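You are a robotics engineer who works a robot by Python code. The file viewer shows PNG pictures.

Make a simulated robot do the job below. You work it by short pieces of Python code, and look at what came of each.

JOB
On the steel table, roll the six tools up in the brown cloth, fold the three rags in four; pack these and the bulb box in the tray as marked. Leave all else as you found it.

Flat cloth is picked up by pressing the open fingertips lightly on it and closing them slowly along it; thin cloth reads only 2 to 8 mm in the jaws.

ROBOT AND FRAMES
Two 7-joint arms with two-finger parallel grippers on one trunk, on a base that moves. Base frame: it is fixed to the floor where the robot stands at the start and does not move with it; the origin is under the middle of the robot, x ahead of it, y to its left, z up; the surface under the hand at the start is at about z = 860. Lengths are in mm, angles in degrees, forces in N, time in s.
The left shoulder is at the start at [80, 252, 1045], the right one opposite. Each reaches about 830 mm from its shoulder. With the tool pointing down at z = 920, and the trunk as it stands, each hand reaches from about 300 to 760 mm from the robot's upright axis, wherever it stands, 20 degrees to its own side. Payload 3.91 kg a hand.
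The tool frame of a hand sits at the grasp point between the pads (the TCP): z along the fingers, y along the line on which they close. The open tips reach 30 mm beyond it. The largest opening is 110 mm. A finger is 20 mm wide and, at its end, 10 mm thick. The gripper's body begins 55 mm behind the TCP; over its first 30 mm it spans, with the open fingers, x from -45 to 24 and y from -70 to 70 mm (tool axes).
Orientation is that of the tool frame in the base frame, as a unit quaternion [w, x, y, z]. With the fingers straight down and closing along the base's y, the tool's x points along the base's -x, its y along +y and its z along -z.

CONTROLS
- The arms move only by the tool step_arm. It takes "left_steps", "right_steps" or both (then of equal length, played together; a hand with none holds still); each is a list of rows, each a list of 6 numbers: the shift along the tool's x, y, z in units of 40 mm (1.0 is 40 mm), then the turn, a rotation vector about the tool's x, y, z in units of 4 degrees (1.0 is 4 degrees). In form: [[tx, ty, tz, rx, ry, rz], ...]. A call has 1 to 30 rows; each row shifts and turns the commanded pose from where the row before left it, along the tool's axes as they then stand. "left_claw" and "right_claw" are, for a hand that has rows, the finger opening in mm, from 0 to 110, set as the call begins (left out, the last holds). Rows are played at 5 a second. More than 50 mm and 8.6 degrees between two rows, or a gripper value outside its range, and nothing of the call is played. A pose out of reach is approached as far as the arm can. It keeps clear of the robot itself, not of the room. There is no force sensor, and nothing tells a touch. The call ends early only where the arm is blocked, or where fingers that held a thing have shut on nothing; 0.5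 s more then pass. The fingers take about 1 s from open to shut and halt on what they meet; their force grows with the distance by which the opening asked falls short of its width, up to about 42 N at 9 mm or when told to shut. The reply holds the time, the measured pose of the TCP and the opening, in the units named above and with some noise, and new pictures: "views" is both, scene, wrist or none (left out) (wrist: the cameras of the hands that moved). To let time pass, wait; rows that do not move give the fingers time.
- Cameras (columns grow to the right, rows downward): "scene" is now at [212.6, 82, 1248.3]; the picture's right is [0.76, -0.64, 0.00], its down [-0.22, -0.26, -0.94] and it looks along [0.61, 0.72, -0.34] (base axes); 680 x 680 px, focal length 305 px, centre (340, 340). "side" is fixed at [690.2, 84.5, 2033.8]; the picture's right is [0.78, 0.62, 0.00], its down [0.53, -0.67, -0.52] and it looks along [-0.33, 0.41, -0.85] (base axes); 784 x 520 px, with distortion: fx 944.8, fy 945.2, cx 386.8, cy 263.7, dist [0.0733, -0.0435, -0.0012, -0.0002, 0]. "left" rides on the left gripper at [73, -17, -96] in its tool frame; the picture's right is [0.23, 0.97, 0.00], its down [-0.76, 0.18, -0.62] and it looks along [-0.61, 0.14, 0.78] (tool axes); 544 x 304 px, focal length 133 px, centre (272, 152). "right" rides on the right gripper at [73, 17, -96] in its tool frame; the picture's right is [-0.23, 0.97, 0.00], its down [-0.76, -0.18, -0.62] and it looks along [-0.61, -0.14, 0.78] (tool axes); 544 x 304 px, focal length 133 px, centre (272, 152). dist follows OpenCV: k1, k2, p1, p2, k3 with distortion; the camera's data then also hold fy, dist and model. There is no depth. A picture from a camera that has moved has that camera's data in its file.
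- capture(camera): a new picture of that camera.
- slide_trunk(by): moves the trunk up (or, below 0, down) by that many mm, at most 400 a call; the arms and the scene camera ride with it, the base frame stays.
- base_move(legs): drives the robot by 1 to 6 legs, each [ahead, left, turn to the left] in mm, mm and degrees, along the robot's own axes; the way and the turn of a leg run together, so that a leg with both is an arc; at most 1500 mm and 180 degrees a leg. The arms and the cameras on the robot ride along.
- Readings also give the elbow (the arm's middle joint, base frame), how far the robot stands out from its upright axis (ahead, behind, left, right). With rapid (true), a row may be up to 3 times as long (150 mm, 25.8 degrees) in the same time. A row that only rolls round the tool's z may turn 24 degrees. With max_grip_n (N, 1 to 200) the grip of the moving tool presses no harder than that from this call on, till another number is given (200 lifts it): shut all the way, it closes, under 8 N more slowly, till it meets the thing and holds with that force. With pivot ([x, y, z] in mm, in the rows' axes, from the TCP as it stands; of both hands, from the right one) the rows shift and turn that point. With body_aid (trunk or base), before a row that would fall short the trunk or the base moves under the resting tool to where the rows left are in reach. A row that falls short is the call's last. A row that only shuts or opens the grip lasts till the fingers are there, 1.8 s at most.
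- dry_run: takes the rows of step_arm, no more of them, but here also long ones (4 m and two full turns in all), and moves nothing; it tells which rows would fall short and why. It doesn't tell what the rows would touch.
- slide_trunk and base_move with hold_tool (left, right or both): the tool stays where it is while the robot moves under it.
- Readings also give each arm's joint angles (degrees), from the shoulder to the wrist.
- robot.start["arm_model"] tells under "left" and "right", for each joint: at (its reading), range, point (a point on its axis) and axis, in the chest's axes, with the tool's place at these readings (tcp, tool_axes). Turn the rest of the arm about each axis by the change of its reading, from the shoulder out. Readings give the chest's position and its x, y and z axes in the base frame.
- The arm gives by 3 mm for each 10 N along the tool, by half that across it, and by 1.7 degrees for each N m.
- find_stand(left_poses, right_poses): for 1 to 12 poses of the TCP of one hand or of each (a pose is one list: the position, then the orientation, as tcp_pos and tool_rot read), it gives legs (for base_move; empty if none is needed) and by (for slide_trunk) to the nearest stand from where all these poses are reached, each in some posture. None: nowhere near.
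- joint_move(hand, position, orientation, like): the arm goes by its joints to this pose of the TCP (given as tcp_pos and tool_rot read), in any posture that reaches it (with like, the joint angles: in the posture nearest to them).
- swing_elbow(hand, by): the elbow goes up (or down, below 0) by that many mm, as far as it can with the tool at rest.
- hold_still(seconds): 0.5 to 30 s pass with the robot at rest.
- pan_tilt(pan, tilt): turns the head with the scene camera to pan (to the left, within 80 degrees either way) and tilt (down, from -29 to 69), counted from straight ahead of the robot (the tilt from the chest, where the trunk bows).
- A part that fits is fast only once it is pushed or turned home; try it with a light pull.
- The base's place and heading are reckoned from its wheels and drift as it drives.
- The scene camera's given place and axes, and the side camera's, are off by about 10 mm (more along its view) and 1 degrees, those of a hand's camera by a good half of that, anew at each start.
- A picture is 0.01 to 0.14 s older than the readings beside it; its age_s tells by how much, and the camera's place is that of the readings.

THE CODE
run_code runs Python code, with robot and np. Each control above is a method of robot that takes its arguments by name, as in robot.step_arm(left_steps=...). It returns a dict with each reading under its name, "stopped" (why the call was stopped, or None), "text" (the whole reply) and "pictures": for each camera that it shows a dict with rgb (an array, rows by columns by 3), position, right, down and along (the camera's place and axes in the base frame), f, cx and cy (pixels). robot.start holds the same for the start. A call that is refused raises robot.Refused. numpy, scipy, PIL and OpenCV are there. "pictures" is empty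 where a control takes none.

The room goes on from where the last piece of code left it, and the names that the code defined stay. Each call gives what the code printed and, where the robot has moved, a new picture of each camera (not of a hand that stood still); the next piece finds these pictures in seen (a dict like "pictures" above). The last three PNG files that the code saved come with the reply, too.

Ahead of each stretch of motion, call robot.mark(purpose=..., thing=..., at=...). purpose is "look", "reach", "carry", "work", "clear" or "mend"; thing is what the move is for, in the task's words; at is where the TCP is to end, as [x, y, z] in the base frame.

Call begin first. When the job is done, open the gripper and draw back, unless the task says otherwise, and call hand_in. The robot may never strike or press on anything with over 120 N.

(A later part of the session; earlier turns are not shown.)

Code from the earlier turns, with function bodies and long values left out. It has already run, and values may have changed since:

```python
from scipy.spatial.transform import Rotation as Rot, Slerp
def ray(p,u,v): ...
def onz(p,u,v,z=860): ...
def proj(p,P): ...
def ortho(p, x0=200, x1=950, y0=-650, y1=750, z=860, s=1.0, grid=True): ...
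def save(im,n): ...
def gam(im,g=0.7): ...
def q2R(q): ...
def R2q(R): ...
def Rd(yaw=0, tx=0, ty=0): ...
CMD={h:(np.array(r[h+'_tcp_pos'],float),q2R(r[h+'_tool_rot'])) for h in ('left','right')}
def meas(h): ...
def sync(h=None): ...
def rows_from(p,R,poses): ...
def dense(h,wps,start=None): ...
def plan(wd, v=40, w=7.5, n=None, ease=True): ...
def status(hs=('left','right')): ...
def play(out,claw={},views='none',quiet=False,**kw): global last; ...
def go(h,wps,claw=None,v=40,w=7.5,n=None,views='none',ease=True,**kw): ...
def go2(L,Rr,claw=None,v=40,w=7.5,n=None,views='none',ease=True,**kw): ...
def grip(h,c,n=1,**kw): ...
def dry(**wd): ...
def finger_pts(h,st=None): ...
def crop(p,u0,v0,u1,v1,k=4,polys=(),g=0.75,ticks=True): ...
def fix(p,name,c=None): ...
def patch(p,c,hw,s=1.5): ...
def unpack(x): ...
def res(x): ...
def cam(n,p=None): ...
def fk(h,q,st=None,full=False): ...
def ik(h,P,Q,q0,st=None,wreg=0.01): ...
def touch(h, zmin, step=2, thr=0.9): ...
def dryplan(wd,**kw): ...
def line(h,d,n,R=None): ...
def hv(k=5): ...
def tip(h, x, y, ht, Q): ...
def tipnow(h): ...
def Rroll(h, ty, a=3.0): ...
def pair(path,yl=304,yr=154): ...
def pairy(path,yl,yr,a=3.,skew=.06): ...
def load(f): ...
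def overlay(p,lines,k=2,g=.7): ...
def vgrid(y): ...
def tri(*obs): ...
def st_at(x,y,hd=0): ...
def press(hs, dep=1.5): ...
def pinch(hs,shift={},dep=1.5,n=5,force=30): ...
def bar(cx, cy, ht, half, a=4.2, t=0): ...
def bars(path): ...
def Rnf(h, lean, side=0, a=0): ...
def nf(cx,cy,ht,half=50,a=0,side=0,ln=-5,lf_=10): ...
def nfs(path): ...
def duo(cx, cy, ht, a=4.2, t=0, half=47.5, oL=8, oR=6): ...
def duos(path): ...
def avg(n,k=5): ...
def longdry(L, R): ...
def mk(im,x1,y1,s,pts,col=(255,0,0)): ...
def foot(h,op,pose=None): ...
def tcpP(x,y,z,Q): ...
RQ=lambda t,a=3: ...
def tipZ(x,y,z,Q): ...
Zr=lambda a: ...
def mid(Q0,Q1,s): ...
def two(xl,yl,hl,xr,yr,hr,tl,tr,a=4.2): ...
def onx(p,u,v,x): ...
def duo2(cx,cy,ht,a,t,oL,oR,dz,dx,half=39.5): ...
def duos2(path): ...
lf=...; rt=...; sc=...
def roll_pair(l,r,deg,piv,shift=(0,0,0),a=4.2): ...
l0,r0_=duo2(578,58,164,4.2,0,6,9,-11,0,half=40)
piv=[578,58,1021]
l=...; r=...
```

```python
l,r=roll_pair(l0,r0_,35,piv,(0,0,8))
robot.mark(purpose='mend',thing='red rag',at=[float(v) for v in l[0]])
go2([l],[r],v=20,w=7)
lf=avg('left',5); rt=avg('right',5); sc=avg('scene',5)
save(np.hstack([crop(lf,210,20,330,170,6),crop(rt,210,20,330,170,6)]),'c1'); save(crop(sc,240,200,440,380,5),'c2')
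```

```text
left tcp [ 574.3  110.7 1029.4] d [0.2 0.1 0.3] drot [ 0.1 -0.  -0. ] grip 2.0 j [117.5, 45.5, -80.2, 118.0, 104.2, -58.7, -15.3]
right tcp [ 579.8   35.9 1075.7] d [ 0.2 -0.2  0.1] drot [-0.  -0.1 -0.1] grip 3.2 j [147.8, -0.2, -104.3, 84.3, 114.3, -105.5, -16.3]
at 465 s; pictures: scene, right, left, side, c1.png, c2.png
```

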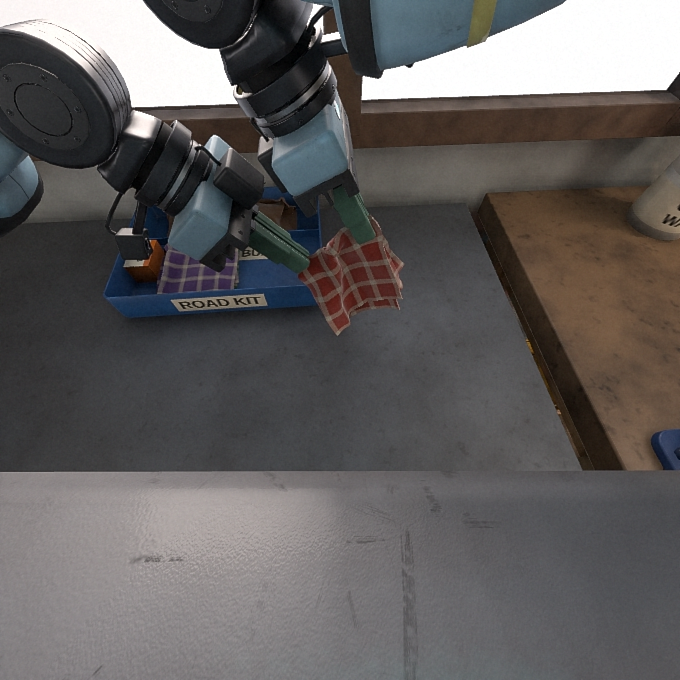

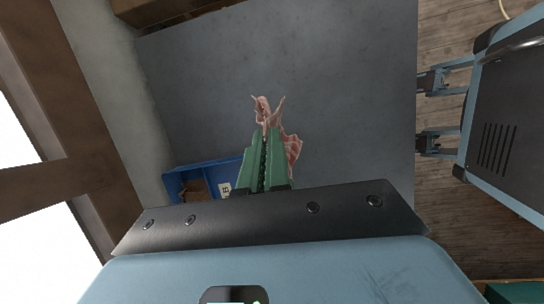

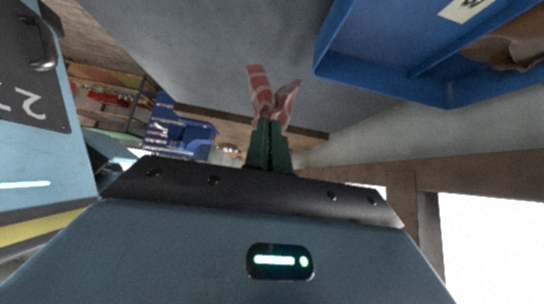

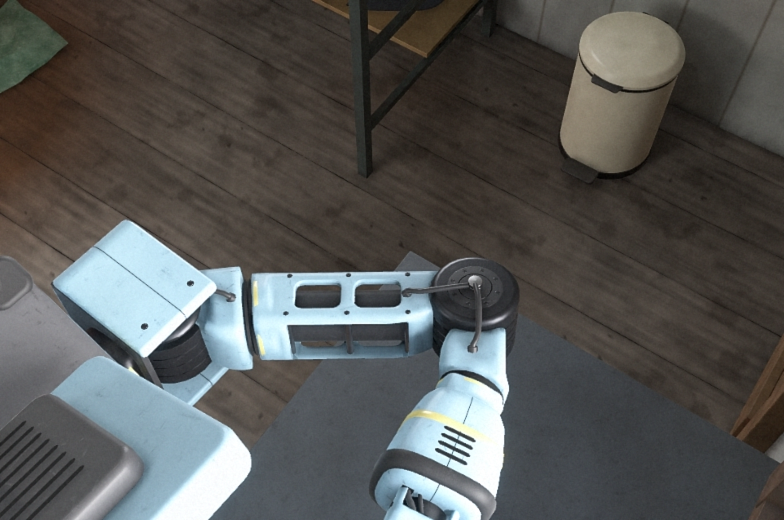

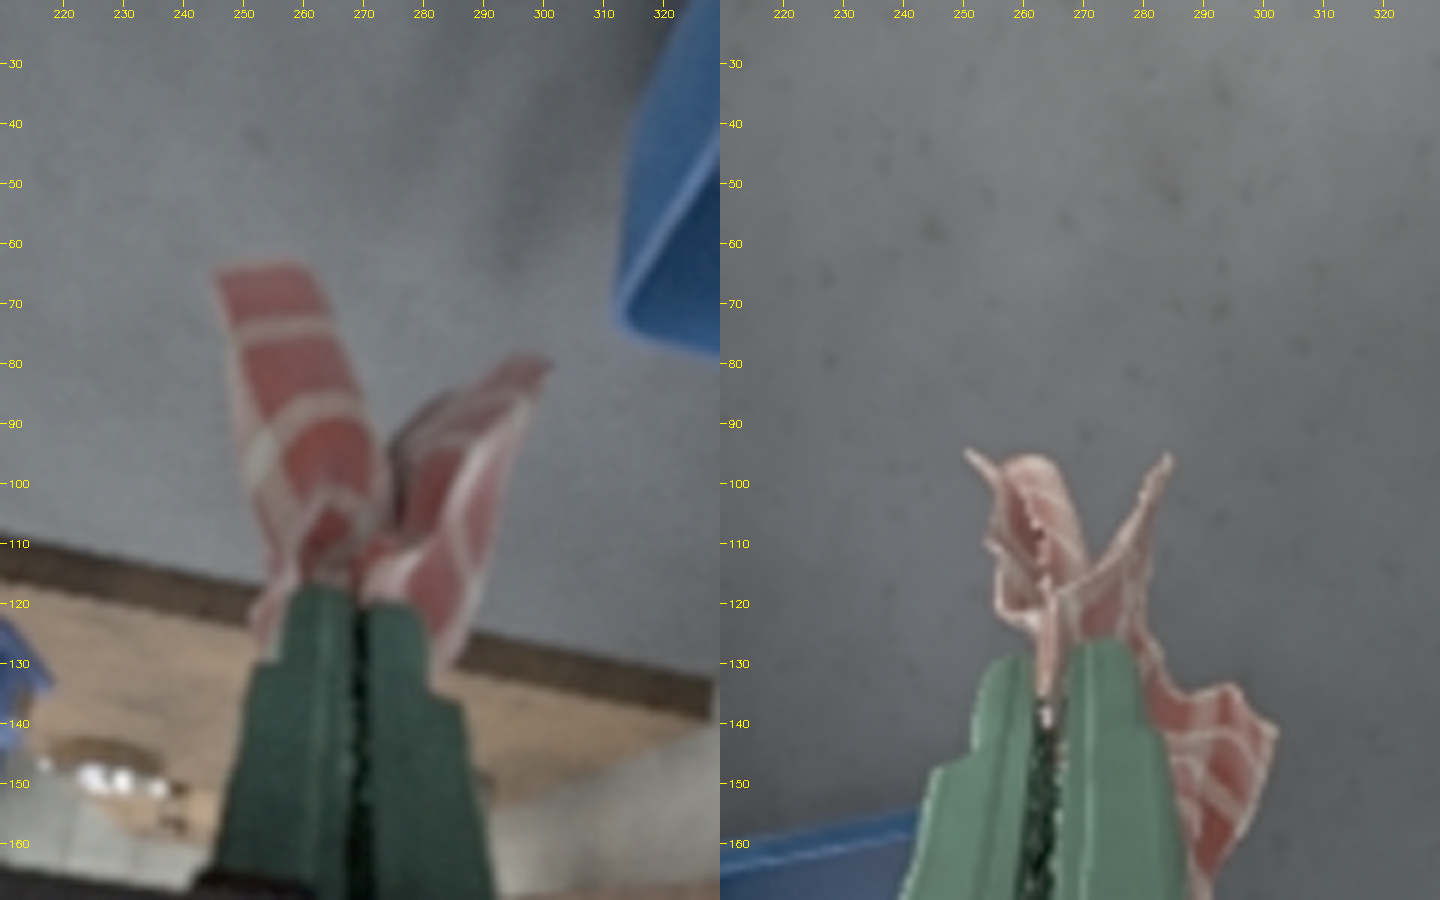

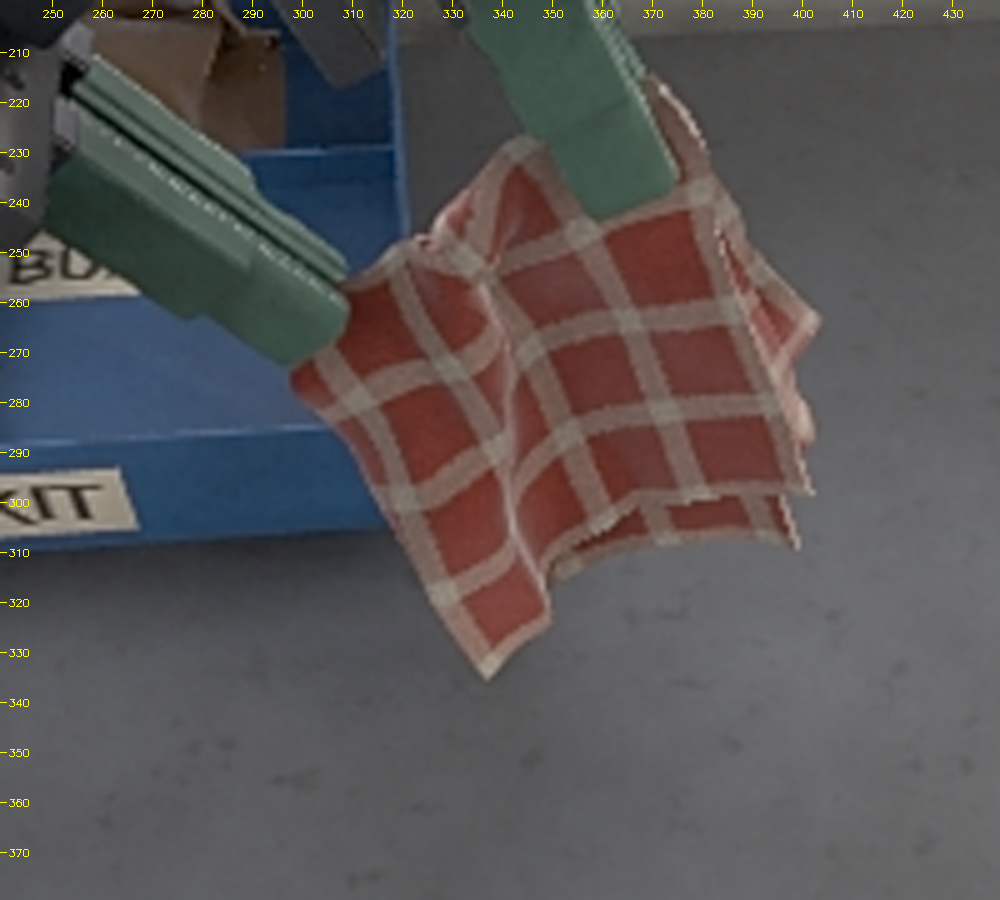

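```python
robot.mark(purpose='carry',thing='red rag',at=[574,228,1029])
last=robot.base_move(legs=[[0,117,0]]); print(last['stopped']); sync()
print({k:v for k,v in last.items() if 'base' in k})
status()
sc=avg('scene',5); lf=avg('left',4); rt=avg('right',4)
save(gam(ortho(sc,560,880,40,440,z=915,s=2.4),0.8),'c1')
```

```text
None
{}
left tcp [ 573.6  224.2 1029.4] d [0. 0. 0.] drot [0. 0. 0.] grip 2.0 j [117.6, 45.4, -80.3, 118.0, 104.2, -58.8, -15.2]
right tcp [ 579.4  149.2 1075.3] d [0. 0. 0.] drot [0. 0. 0.] grip 3.2 j [147.8, -0.2, -104.3, 84.3, 114.3, -105.5, -16.3]
at 467 s; pictures: scene, right, left, side, c1.png
```

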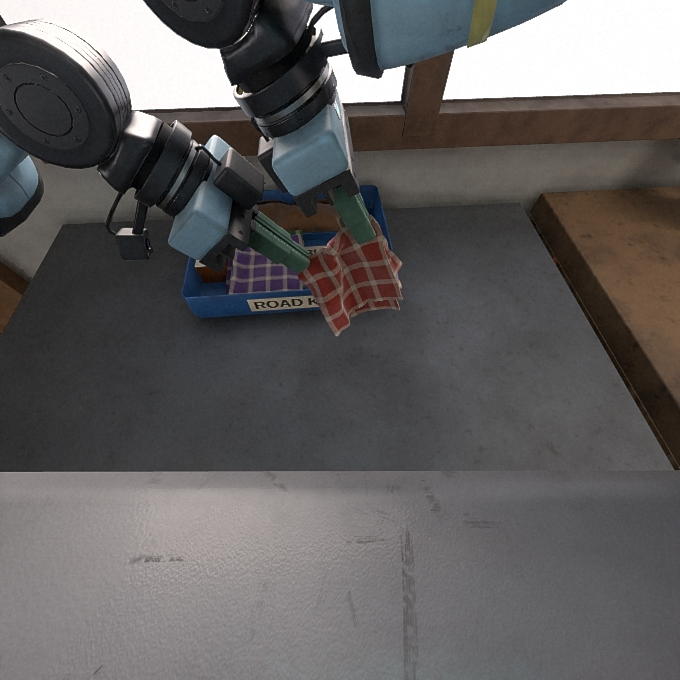

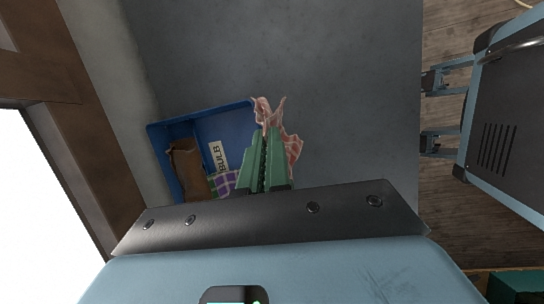

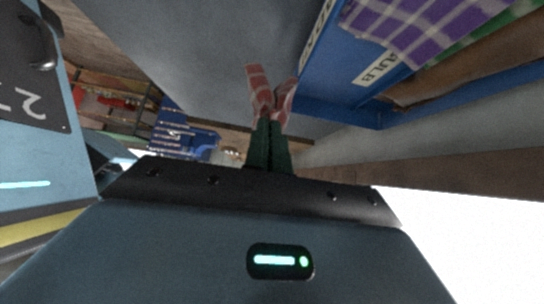

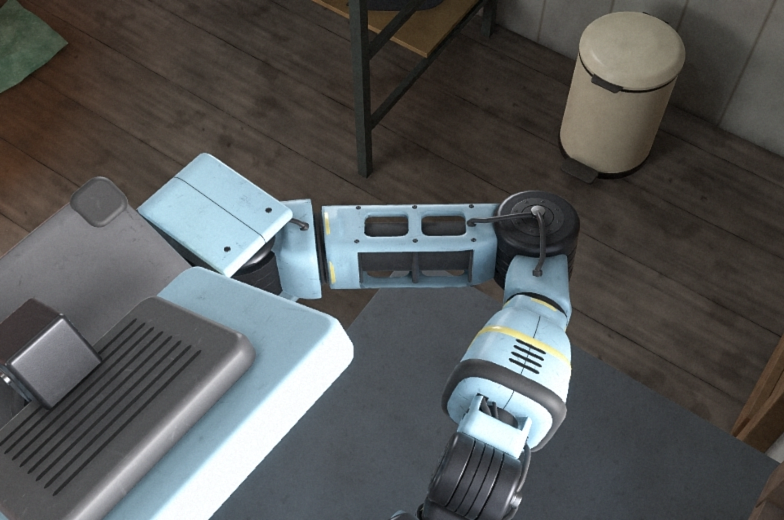

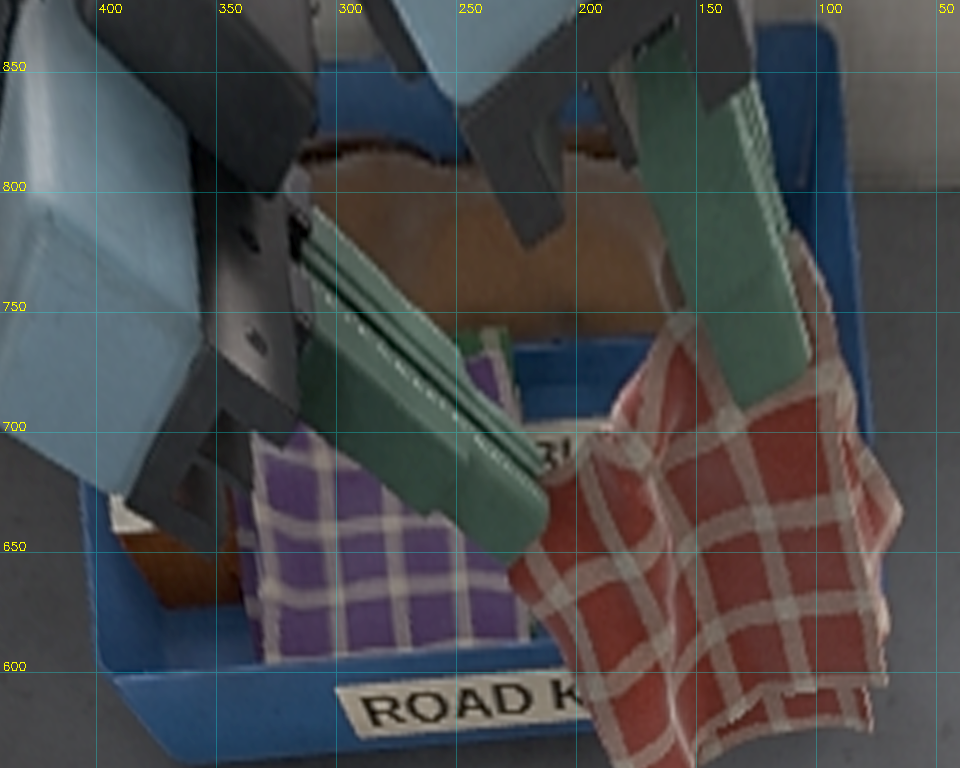

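```python
def pose(cx,cy,h,tilt,dz,dx,t=0,half=41.5,oL=7,oR=9):
    l,r=duo2(cx,cy,h,4.2,t,oL,oR,dz,dx,half)
    return roll_pair(l,r,tilt,[cx,cy,857.5+h])
path=[(590,190,152,31,-11,0),(604,192,134,26,-11,0),(640,186,110,20,-9,-5),(668,176,77,12,-5,-9),(692,168,45,6,-2,-11),(716,162,25,1,0,-11),(746,162,12,0,0,-11)]
PP=[pose(*p) for p in path]
L=[p[0] for p in PP]; R=[p[1] for p in PP]
for l,r in PP:
    print(np.round(l[0]+l[1].apply([0,0,30])),np.round(r[0]+r[1].apply([0,0,30])),'Lcam',np.round(l[0]+l[1].apply([73,-17,-96])))
dryplan({'left':L,'right':R},v=16,w=5)
print(len(plan({'left':L,'right':R},v=16,w=5)['left']))
```

```text
[587. 225. 988.] [ 593.  152. 1027.] Lcam [ 561.  359. 1042.]
[601. 229. 973.] [ 607.  153. 1006.] Lcam [ 575.  357. 1039.]
[637. 225. 953.] [638. 146. 979.] Lcam [ 611.  346. 1032.]
[665. 216. 926.] [662. 135. 945.] Lcam [ 640.  325. 1021.]
[689. 209. 898.] [684. 127. 911.] Lcam [ 665.  307. 1005.]
[713. 203. 882.] [708. 120. 890.] Lcam [689. 292. 996.]
[743. 203. 870.] [738. 120. 876.] Lcam [720. 290. 986.]
dry: every row is in reach
18
at 467 s; pictures: scene, side
```

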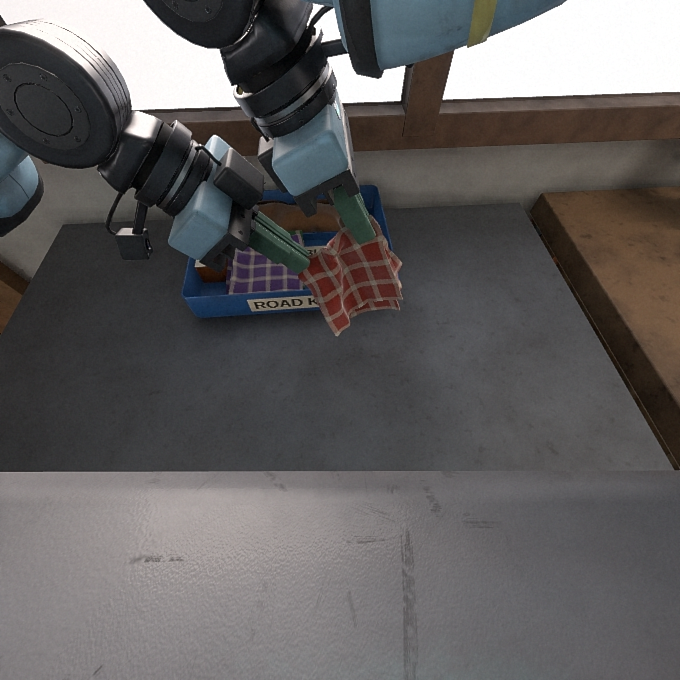

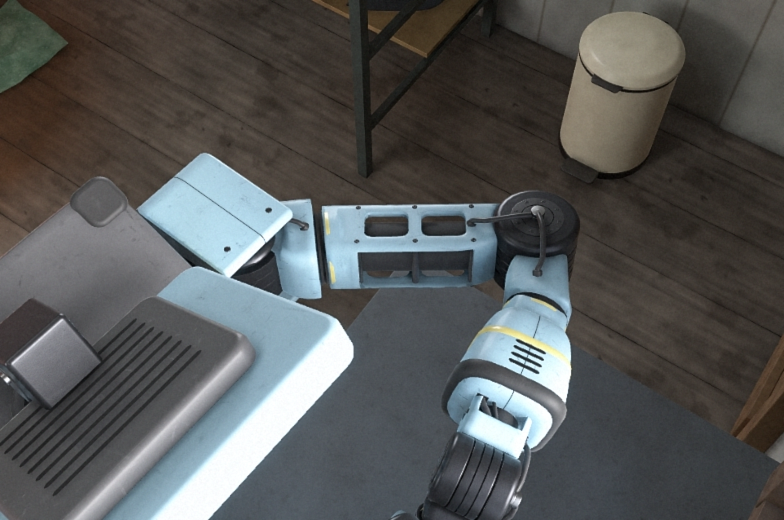

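```python
robot.mark(purpose='carry',thing='red rag',at=[float(v) for v in L[-1][0]])
go2(L,R,v=16,w=5)
sc=avg('scene',6); lf=avg('left',5); rt=avg('right',5)
save(crop(sc,270,200,410,320,8),'c1'); save(np.hstack([crop(lf,170,60,320,180,5),crop(rt,220,60,370,180,5)]),'c2')
```

```text
left tcp [742.9 208.1 899.6] d [0.2 1.1 0.3] drot [ 0.1  0.  -0.1] grip 2.0 j [116.9, 11.0, -95.2, 61.6, 95.7, -79.2, -35.9]
right tcp [737.7 116.1 909.4] d [-0.7  1.   3.8] drot [-0.2  0.1 -0. ] grip 3.2 j [121.2, 11.7, -101.5, 62.9, 104.3, -75.6, -45.0]
at 472 s; pictures: scene, right, left, side, c1.png, c2.png
```

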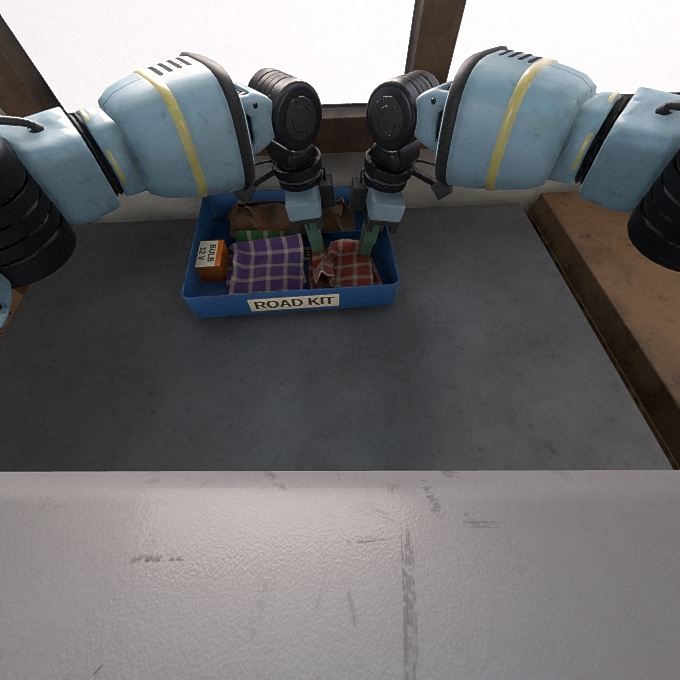

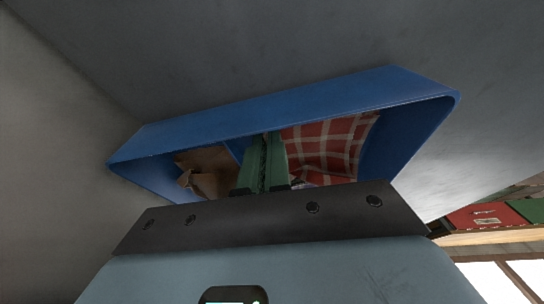

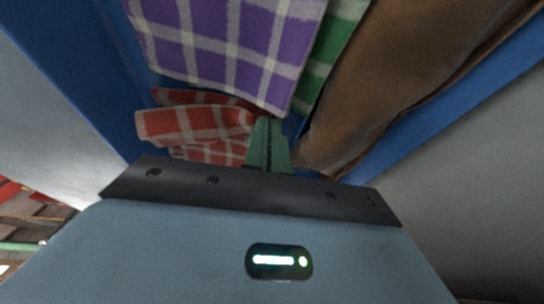

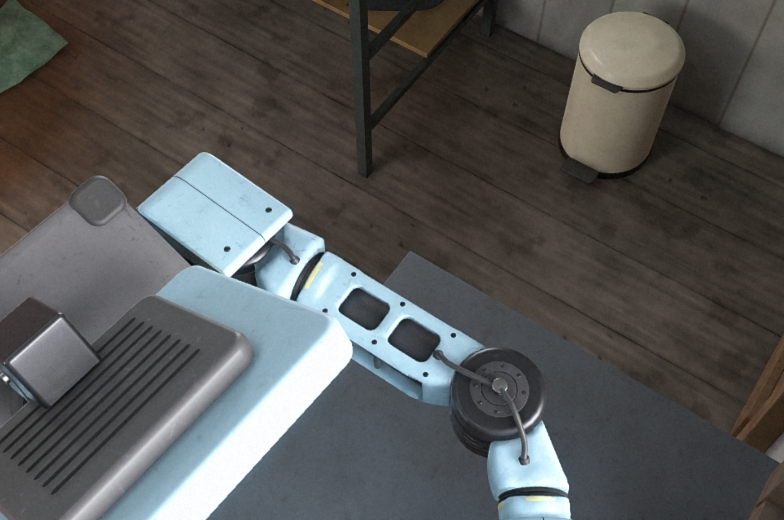

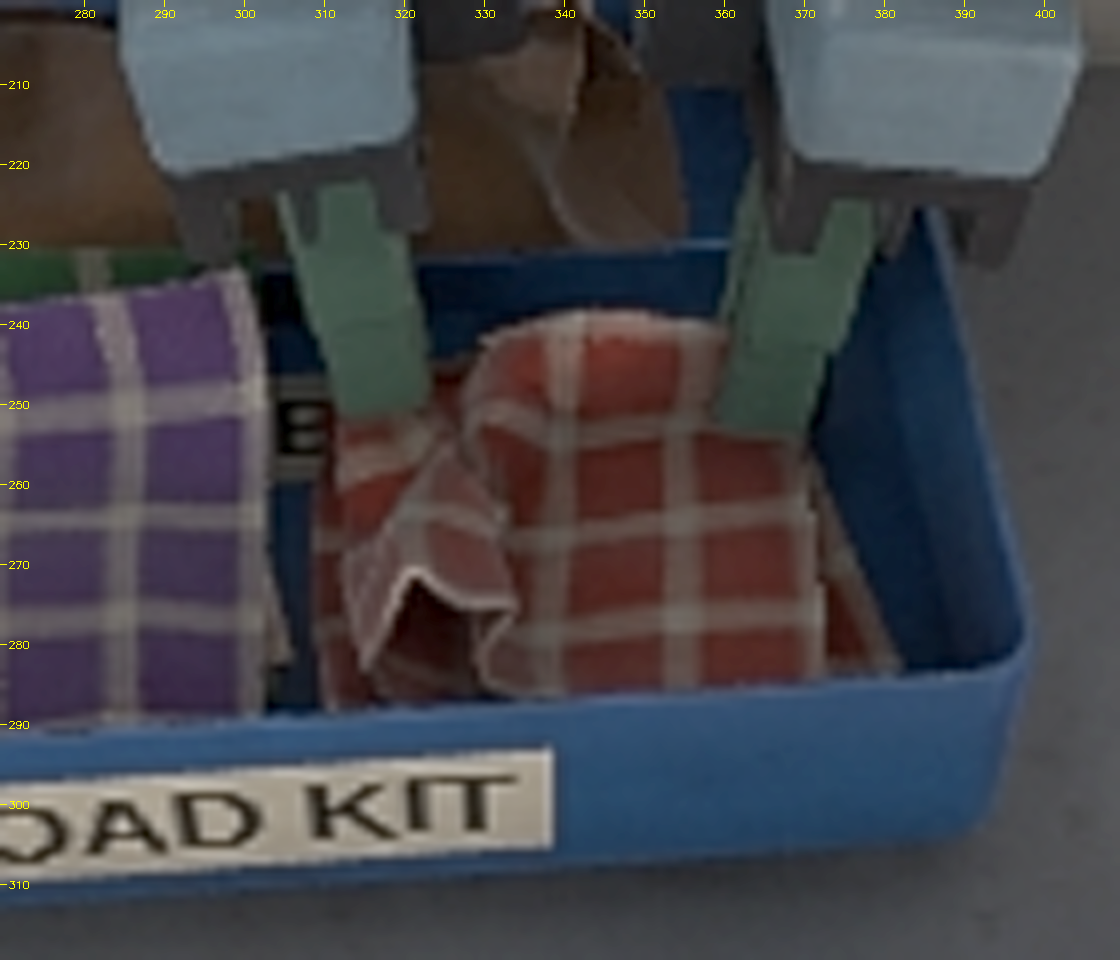

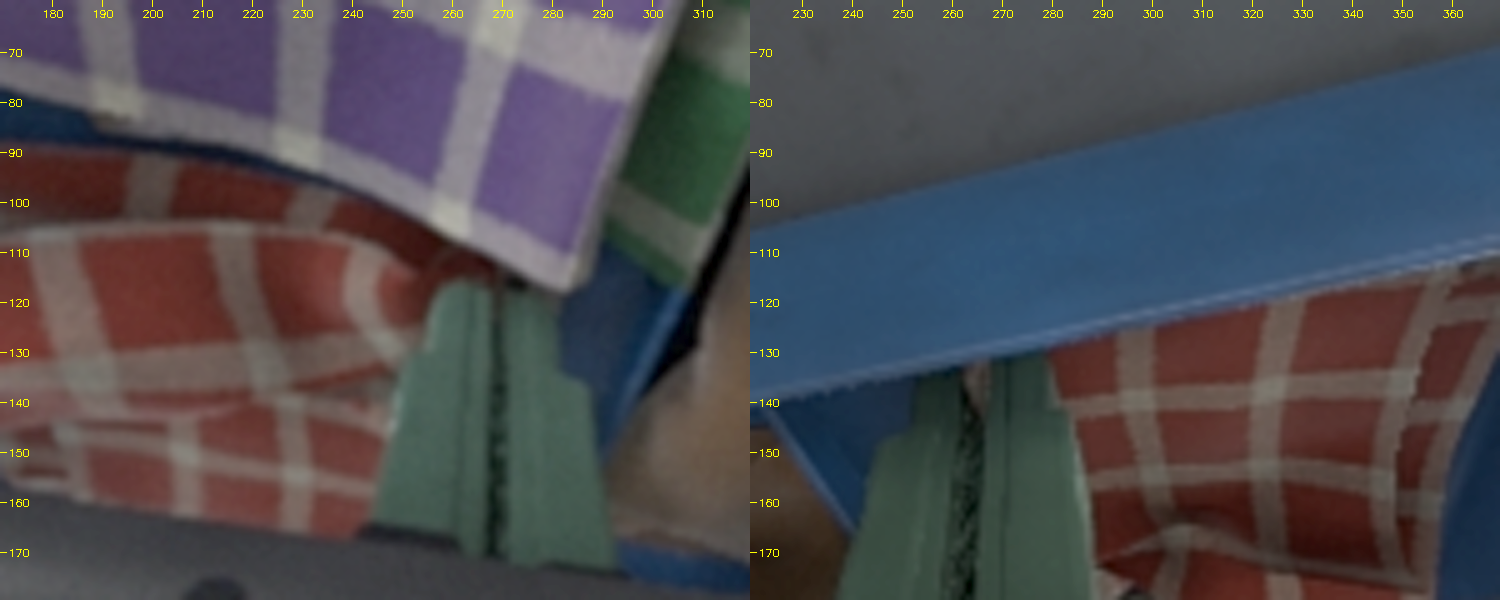

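```python
save(crop(lf,110,60,300,185,7,g=0.65),'c1'); save(crop(rt,260,95,400,200,8,g=0.6),'c2')
print(lf['position'],sc['position'])
```

```text
[731.17 285.92 987.22] [ 316.55  164.28 1275.77]
at 472 s; pictures: c1.png, c2.png
```

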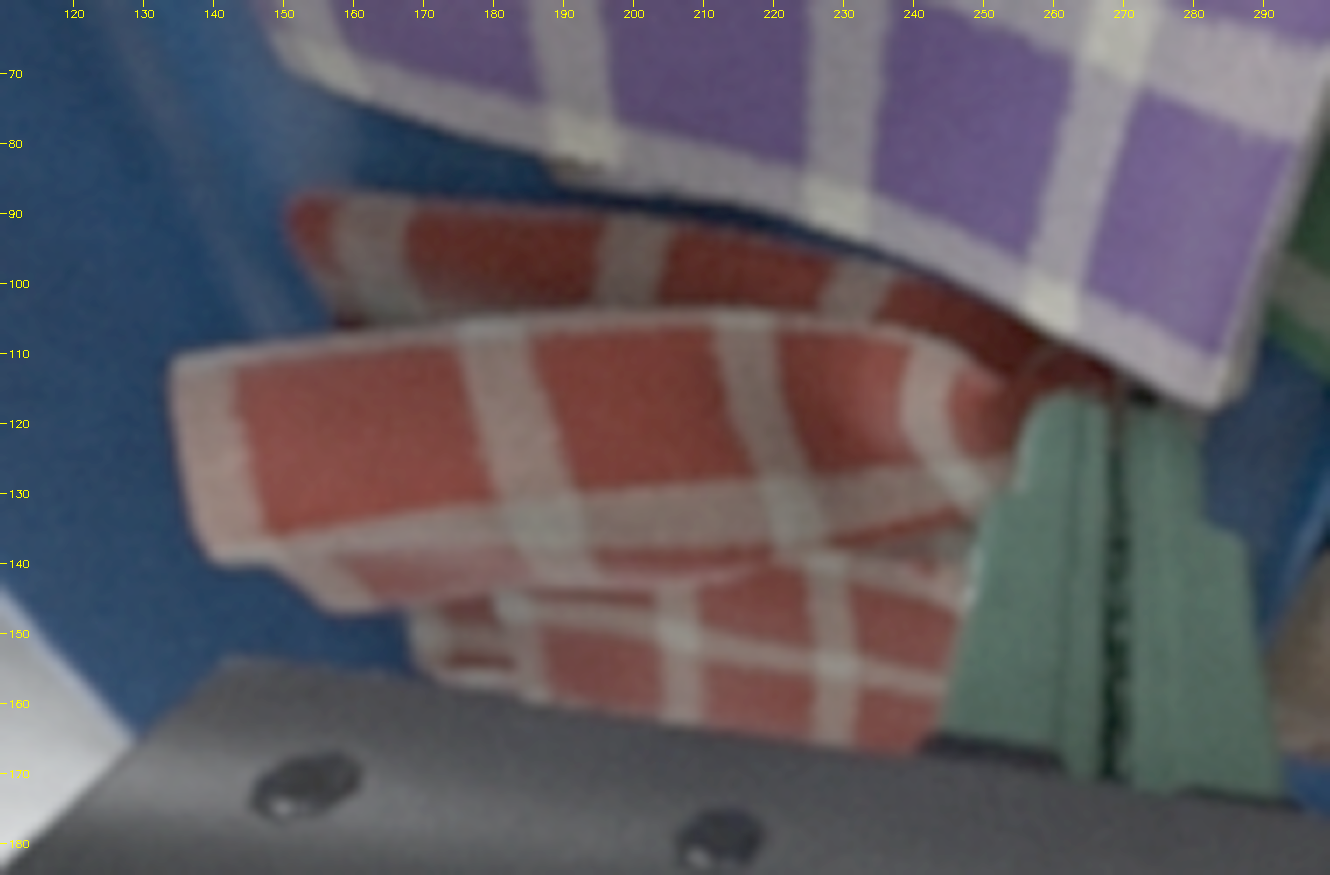

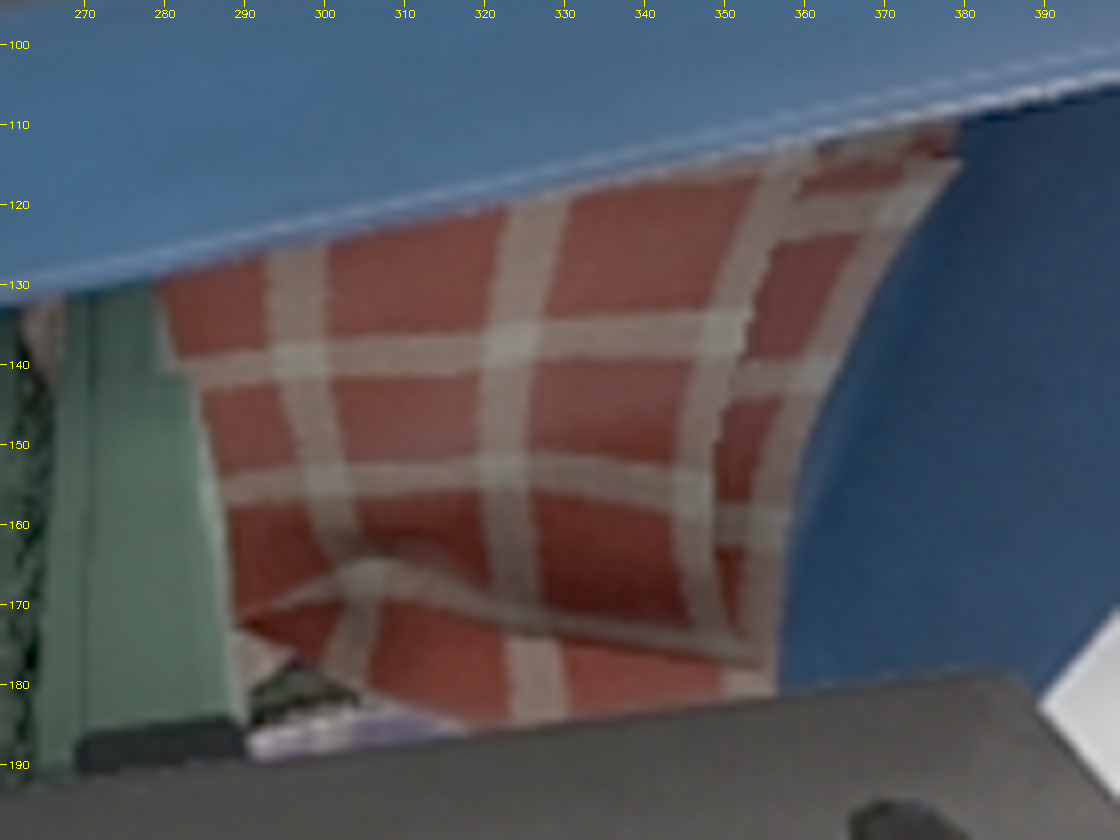

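```python
for nm,a,b in [('mouth left (stripe3)',(315,283),(134.5,111)),('mouth apex (stripe4)',(321,270.5),(140,139)),('mouth shoulder (stripe5)',(333.5,275.5),(157,146)),('apex s1',(321.5,264),(186,136)),('left s1',(313,269),(181,105)),('apex s2',(324,256),(222,133))]:
    print(nm,tri((sc,*a),(lf,*b)))
print('bottom half fold edge',onz(lf,152,89,872),onz(lf,200,90,872),onz(lf,233,97,872),'purple',onz(lf,228,92,895),onz(lf,283,117,895))
print('top hem corner',onz(rt,360,113,875),'inner',onz(rt,379,114,873),onz(rt,379,110,868), 'fan',onz(sc,382,283,866))
```

```text
mouth left (stripe3) (array([640.65, 203.6 , 896.04]), [array([-0.4,  0.3]), array([0.7, 1. ])])
mouth apex (stripe4) (array([651.47, 193.06, 913.42]), [array([-0.2,  0.2]), array([0.4, 0.6])])
mouth shoulder (stripe5) (array([651.13, 173.61, 902.01]), [array([-0.3,  0.3]), array([0.4, 0.7])])
apex s1 (array([678.11, 193.61, 900.19]), [array([-0.2,  0.2]), array([0.2, 0.5])])
left s1 (array([674.09, 211.71, 889.48]), [array([-2.2,  1.5]), array([2.6, 5.6])])
apex s2 (array([705.91, 192.54, 887.91]), [array([-1.3,  1.4]), array([1.3, 3.1])])
bottom half fold edge [640.95 212.44 872.  ] [681.12 224.04 872.  ] [708.88 226.38 872.  ] purple [709.73 240.77 895.  ] [752.32 233.93 895.  ]
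top hem corner [647.42 110.96 875.  ] inner [626.95 116.62 873.  ] [624.72 115.49 868.  ] fan [666.96  89.41 866.  ]
at 472 s; pictures: none, as the robot has not moved
```

```python
def Lq(oL,t=0): return Zr(4.2)*Rot.from_euler('y',t,degrees=True)*Rot.from_euler('x',-oL,degrees=True)*Rd(-90)
relL=[tip('left',747,203.6,13,Lq(7,-1)),tip('left',755,204,18,Lq(7,-7)),tip('left',753,204,36,Lq(8,-11))]
appL=[tip('left',728,196,62,Lq(16,-7)),tip('left',685,166,58,Lq(26,-1)),tip('left',674,156,27,Lq(27,0))]
strL=[tip('left',672.5,178,25,Lq(19)),tip('left',671,198,20,Lq(11)),tip('left',670,209,12,Lq(6))]
dryplan({'left':relL+appL+strL},v=18)
print(len(plan({'left':relL+appL+strL},v=18)['left']))
```

```text
dry: every row is in reach
13
at 472 s; pictures: scene, side
```

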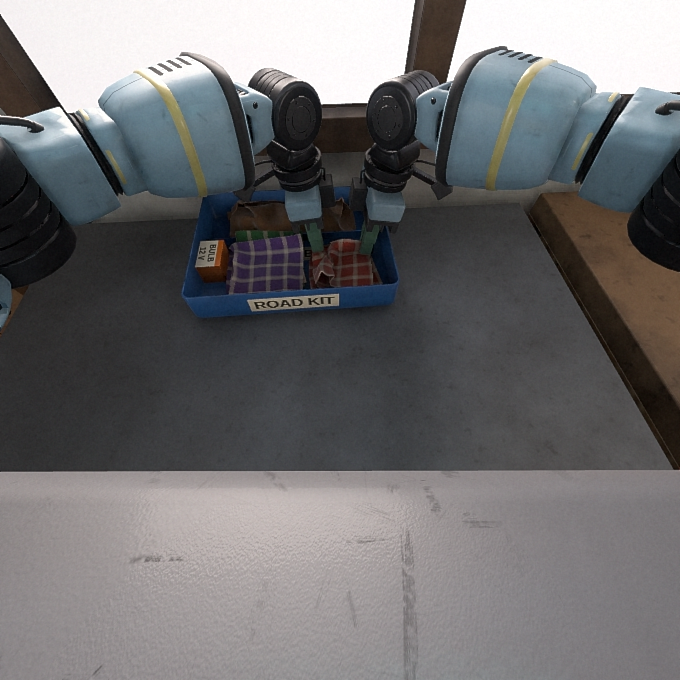

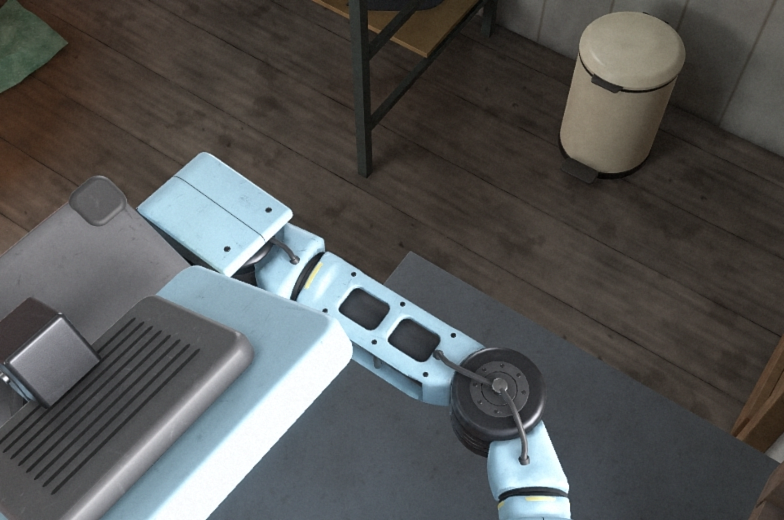

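```python
Rh=(CMD['right'][0]+[0,0,2.5],CMD['right'][1])
robot.mark(purpose='clear',thing='red rag',at=[float(v) for v in relL[-1][0]])
go2(relL,[Rh]*3,claw=(13,0),v=11)
robot.mark(purpose='reach',thing='red rag',at=[float(v) for v in appL[-1][0]])
go('left',appL,claw=18,v=22)
sc=avg('scene',6); lf=avg('left',5); rt=avg('right',5)
save(crop(sc,270,200,410,320,8),'c1'); save(np.hstack([crop(lf,190,40,370,180,5,g=0.65),crop(rt,250,80,390,220,5,g=0.65)]),'c2')
status()
```

```text
left tcp [747.1 208.5 921.9] d [ 0.1  0.8 -0.8] drot [-0.1 -0.  -0.1] grip 12.9 j [119.7, 15.7, -96.0, 73.7, 87.1, -72.8, -27.8]
right tcp [737.9 116.1 909.9] d [-0.5  1.   1.8] drot [-0.2  0.1 -0. ] grip 3.2 j [121.3, 11.7, -101.4, 63.0, 104.3, -75.7, -44.9]
left tcp [673.2 170.  910.5] d [ 0.2  0.4 -0.7] drot [0.2 0.  0.3] grip 17.9 j [112.3, 23.6, -89.3, 88.0, 95.3, -63.4, -23.7]
left tcp [673.2 170.  910.5] d [ 0.2  0.4 -0.7] drot [0.2 0.  0.3] grip 17.9 j [112.3, 23.6, -89.3, 88.0, 95.3, -63.4, -23.7]
right tcp [737.9 116.1 909.9] d [-0.5  1.   1.8] drot [-0.2  0.1 -0. ] grip 3.2 j [121.3, 11.7, -101.4, 63.0, 104.3, -75.7, -44.9]
at 475 s; pictures: scene, left, side, c1.png, c2.png
```

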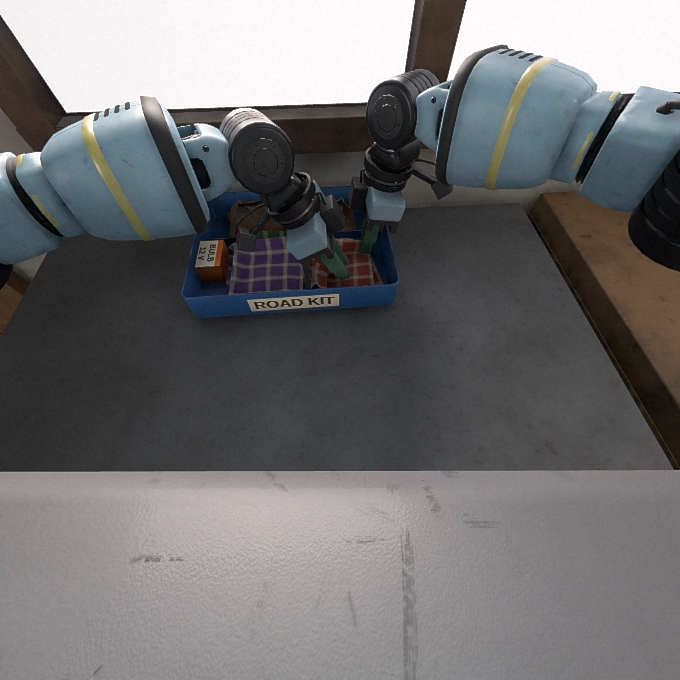

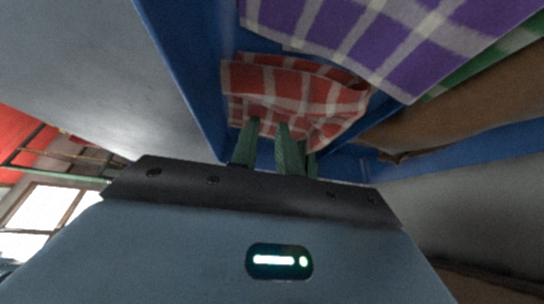

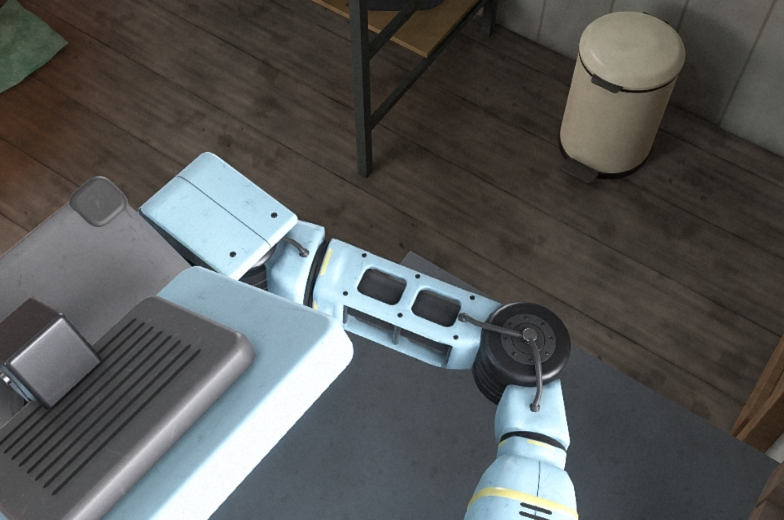

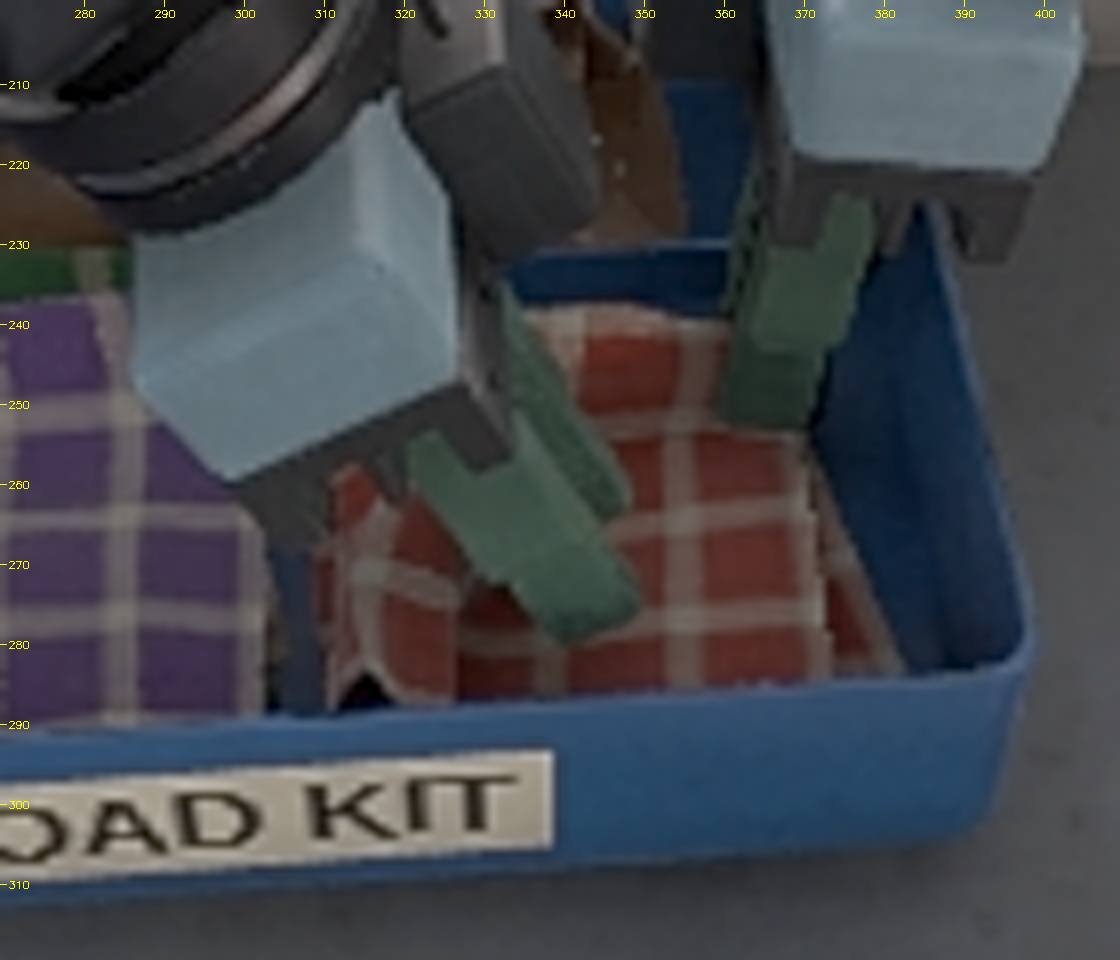

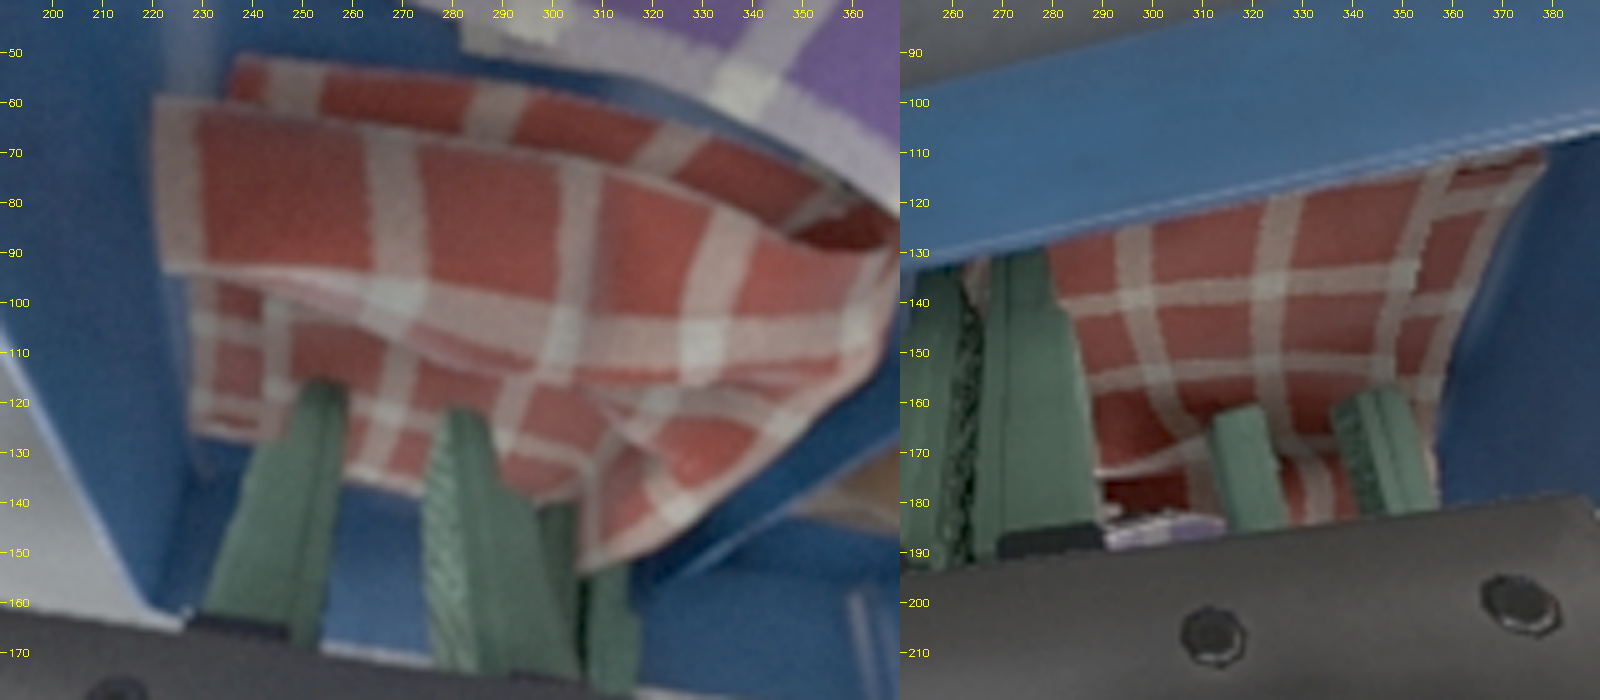

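```python
strL=[tip('left',672.5,180,24,Lq(19)),tip('left',671,200,20,Lq(11)),tip('left',670,210,13,Lq(6))]
robot.mark(purpose='work',thing='red rag',at=[float(v) for v in strL[-1][0]])
go('left',strL,v=11,w=5)
touch('left',894,2,1.2)
sc=avg('scene',6); lf=avg('left',5); rt=avg('right',5)
save(crop(sc,270,200,410,320,8),'c1'); save(np.hstack([crop(lf,200,70,380,200,5,g=0.65),crop(rt,250,80,390,210,5,g=0.65)]),'c2')
status()
```

```text
left tcp [669.6 213.7 900.1] d [-0.2  0.6 -0.2] drot [-0.1 -0.3  0. ] grip 17.9 j [118.8, 20.0, -97.1, 85.8, 93.2, -77.5, -20.4]
  z [('left', np.float64(898.3), np.float64(897.6))]
  z [('left', np.float64(896.3), np.float64(895.8))]
  z [('left', np.float64(894.3), np.float64(893.8))]
left tcp [669.9 213.7 893.8] d [ 0.1  0.6 -0.5] drot [-0.1 -0.3  0. ] grip 17.9 j [118.2, 19.9, -97.3, 85.6, 92.7, -77.0, -20.5]
right tcp [737.7 116.3 909.8] d [-0.7  1.2  1.7] drot [-0.2  0.1 -0. ] grip 3.2 j [122.1, 11.5, -102.9, 63.0, 105.6, -74.9, -45.1]
at 478 s; pictures: scene, left, side, c1.png, c2.png
```

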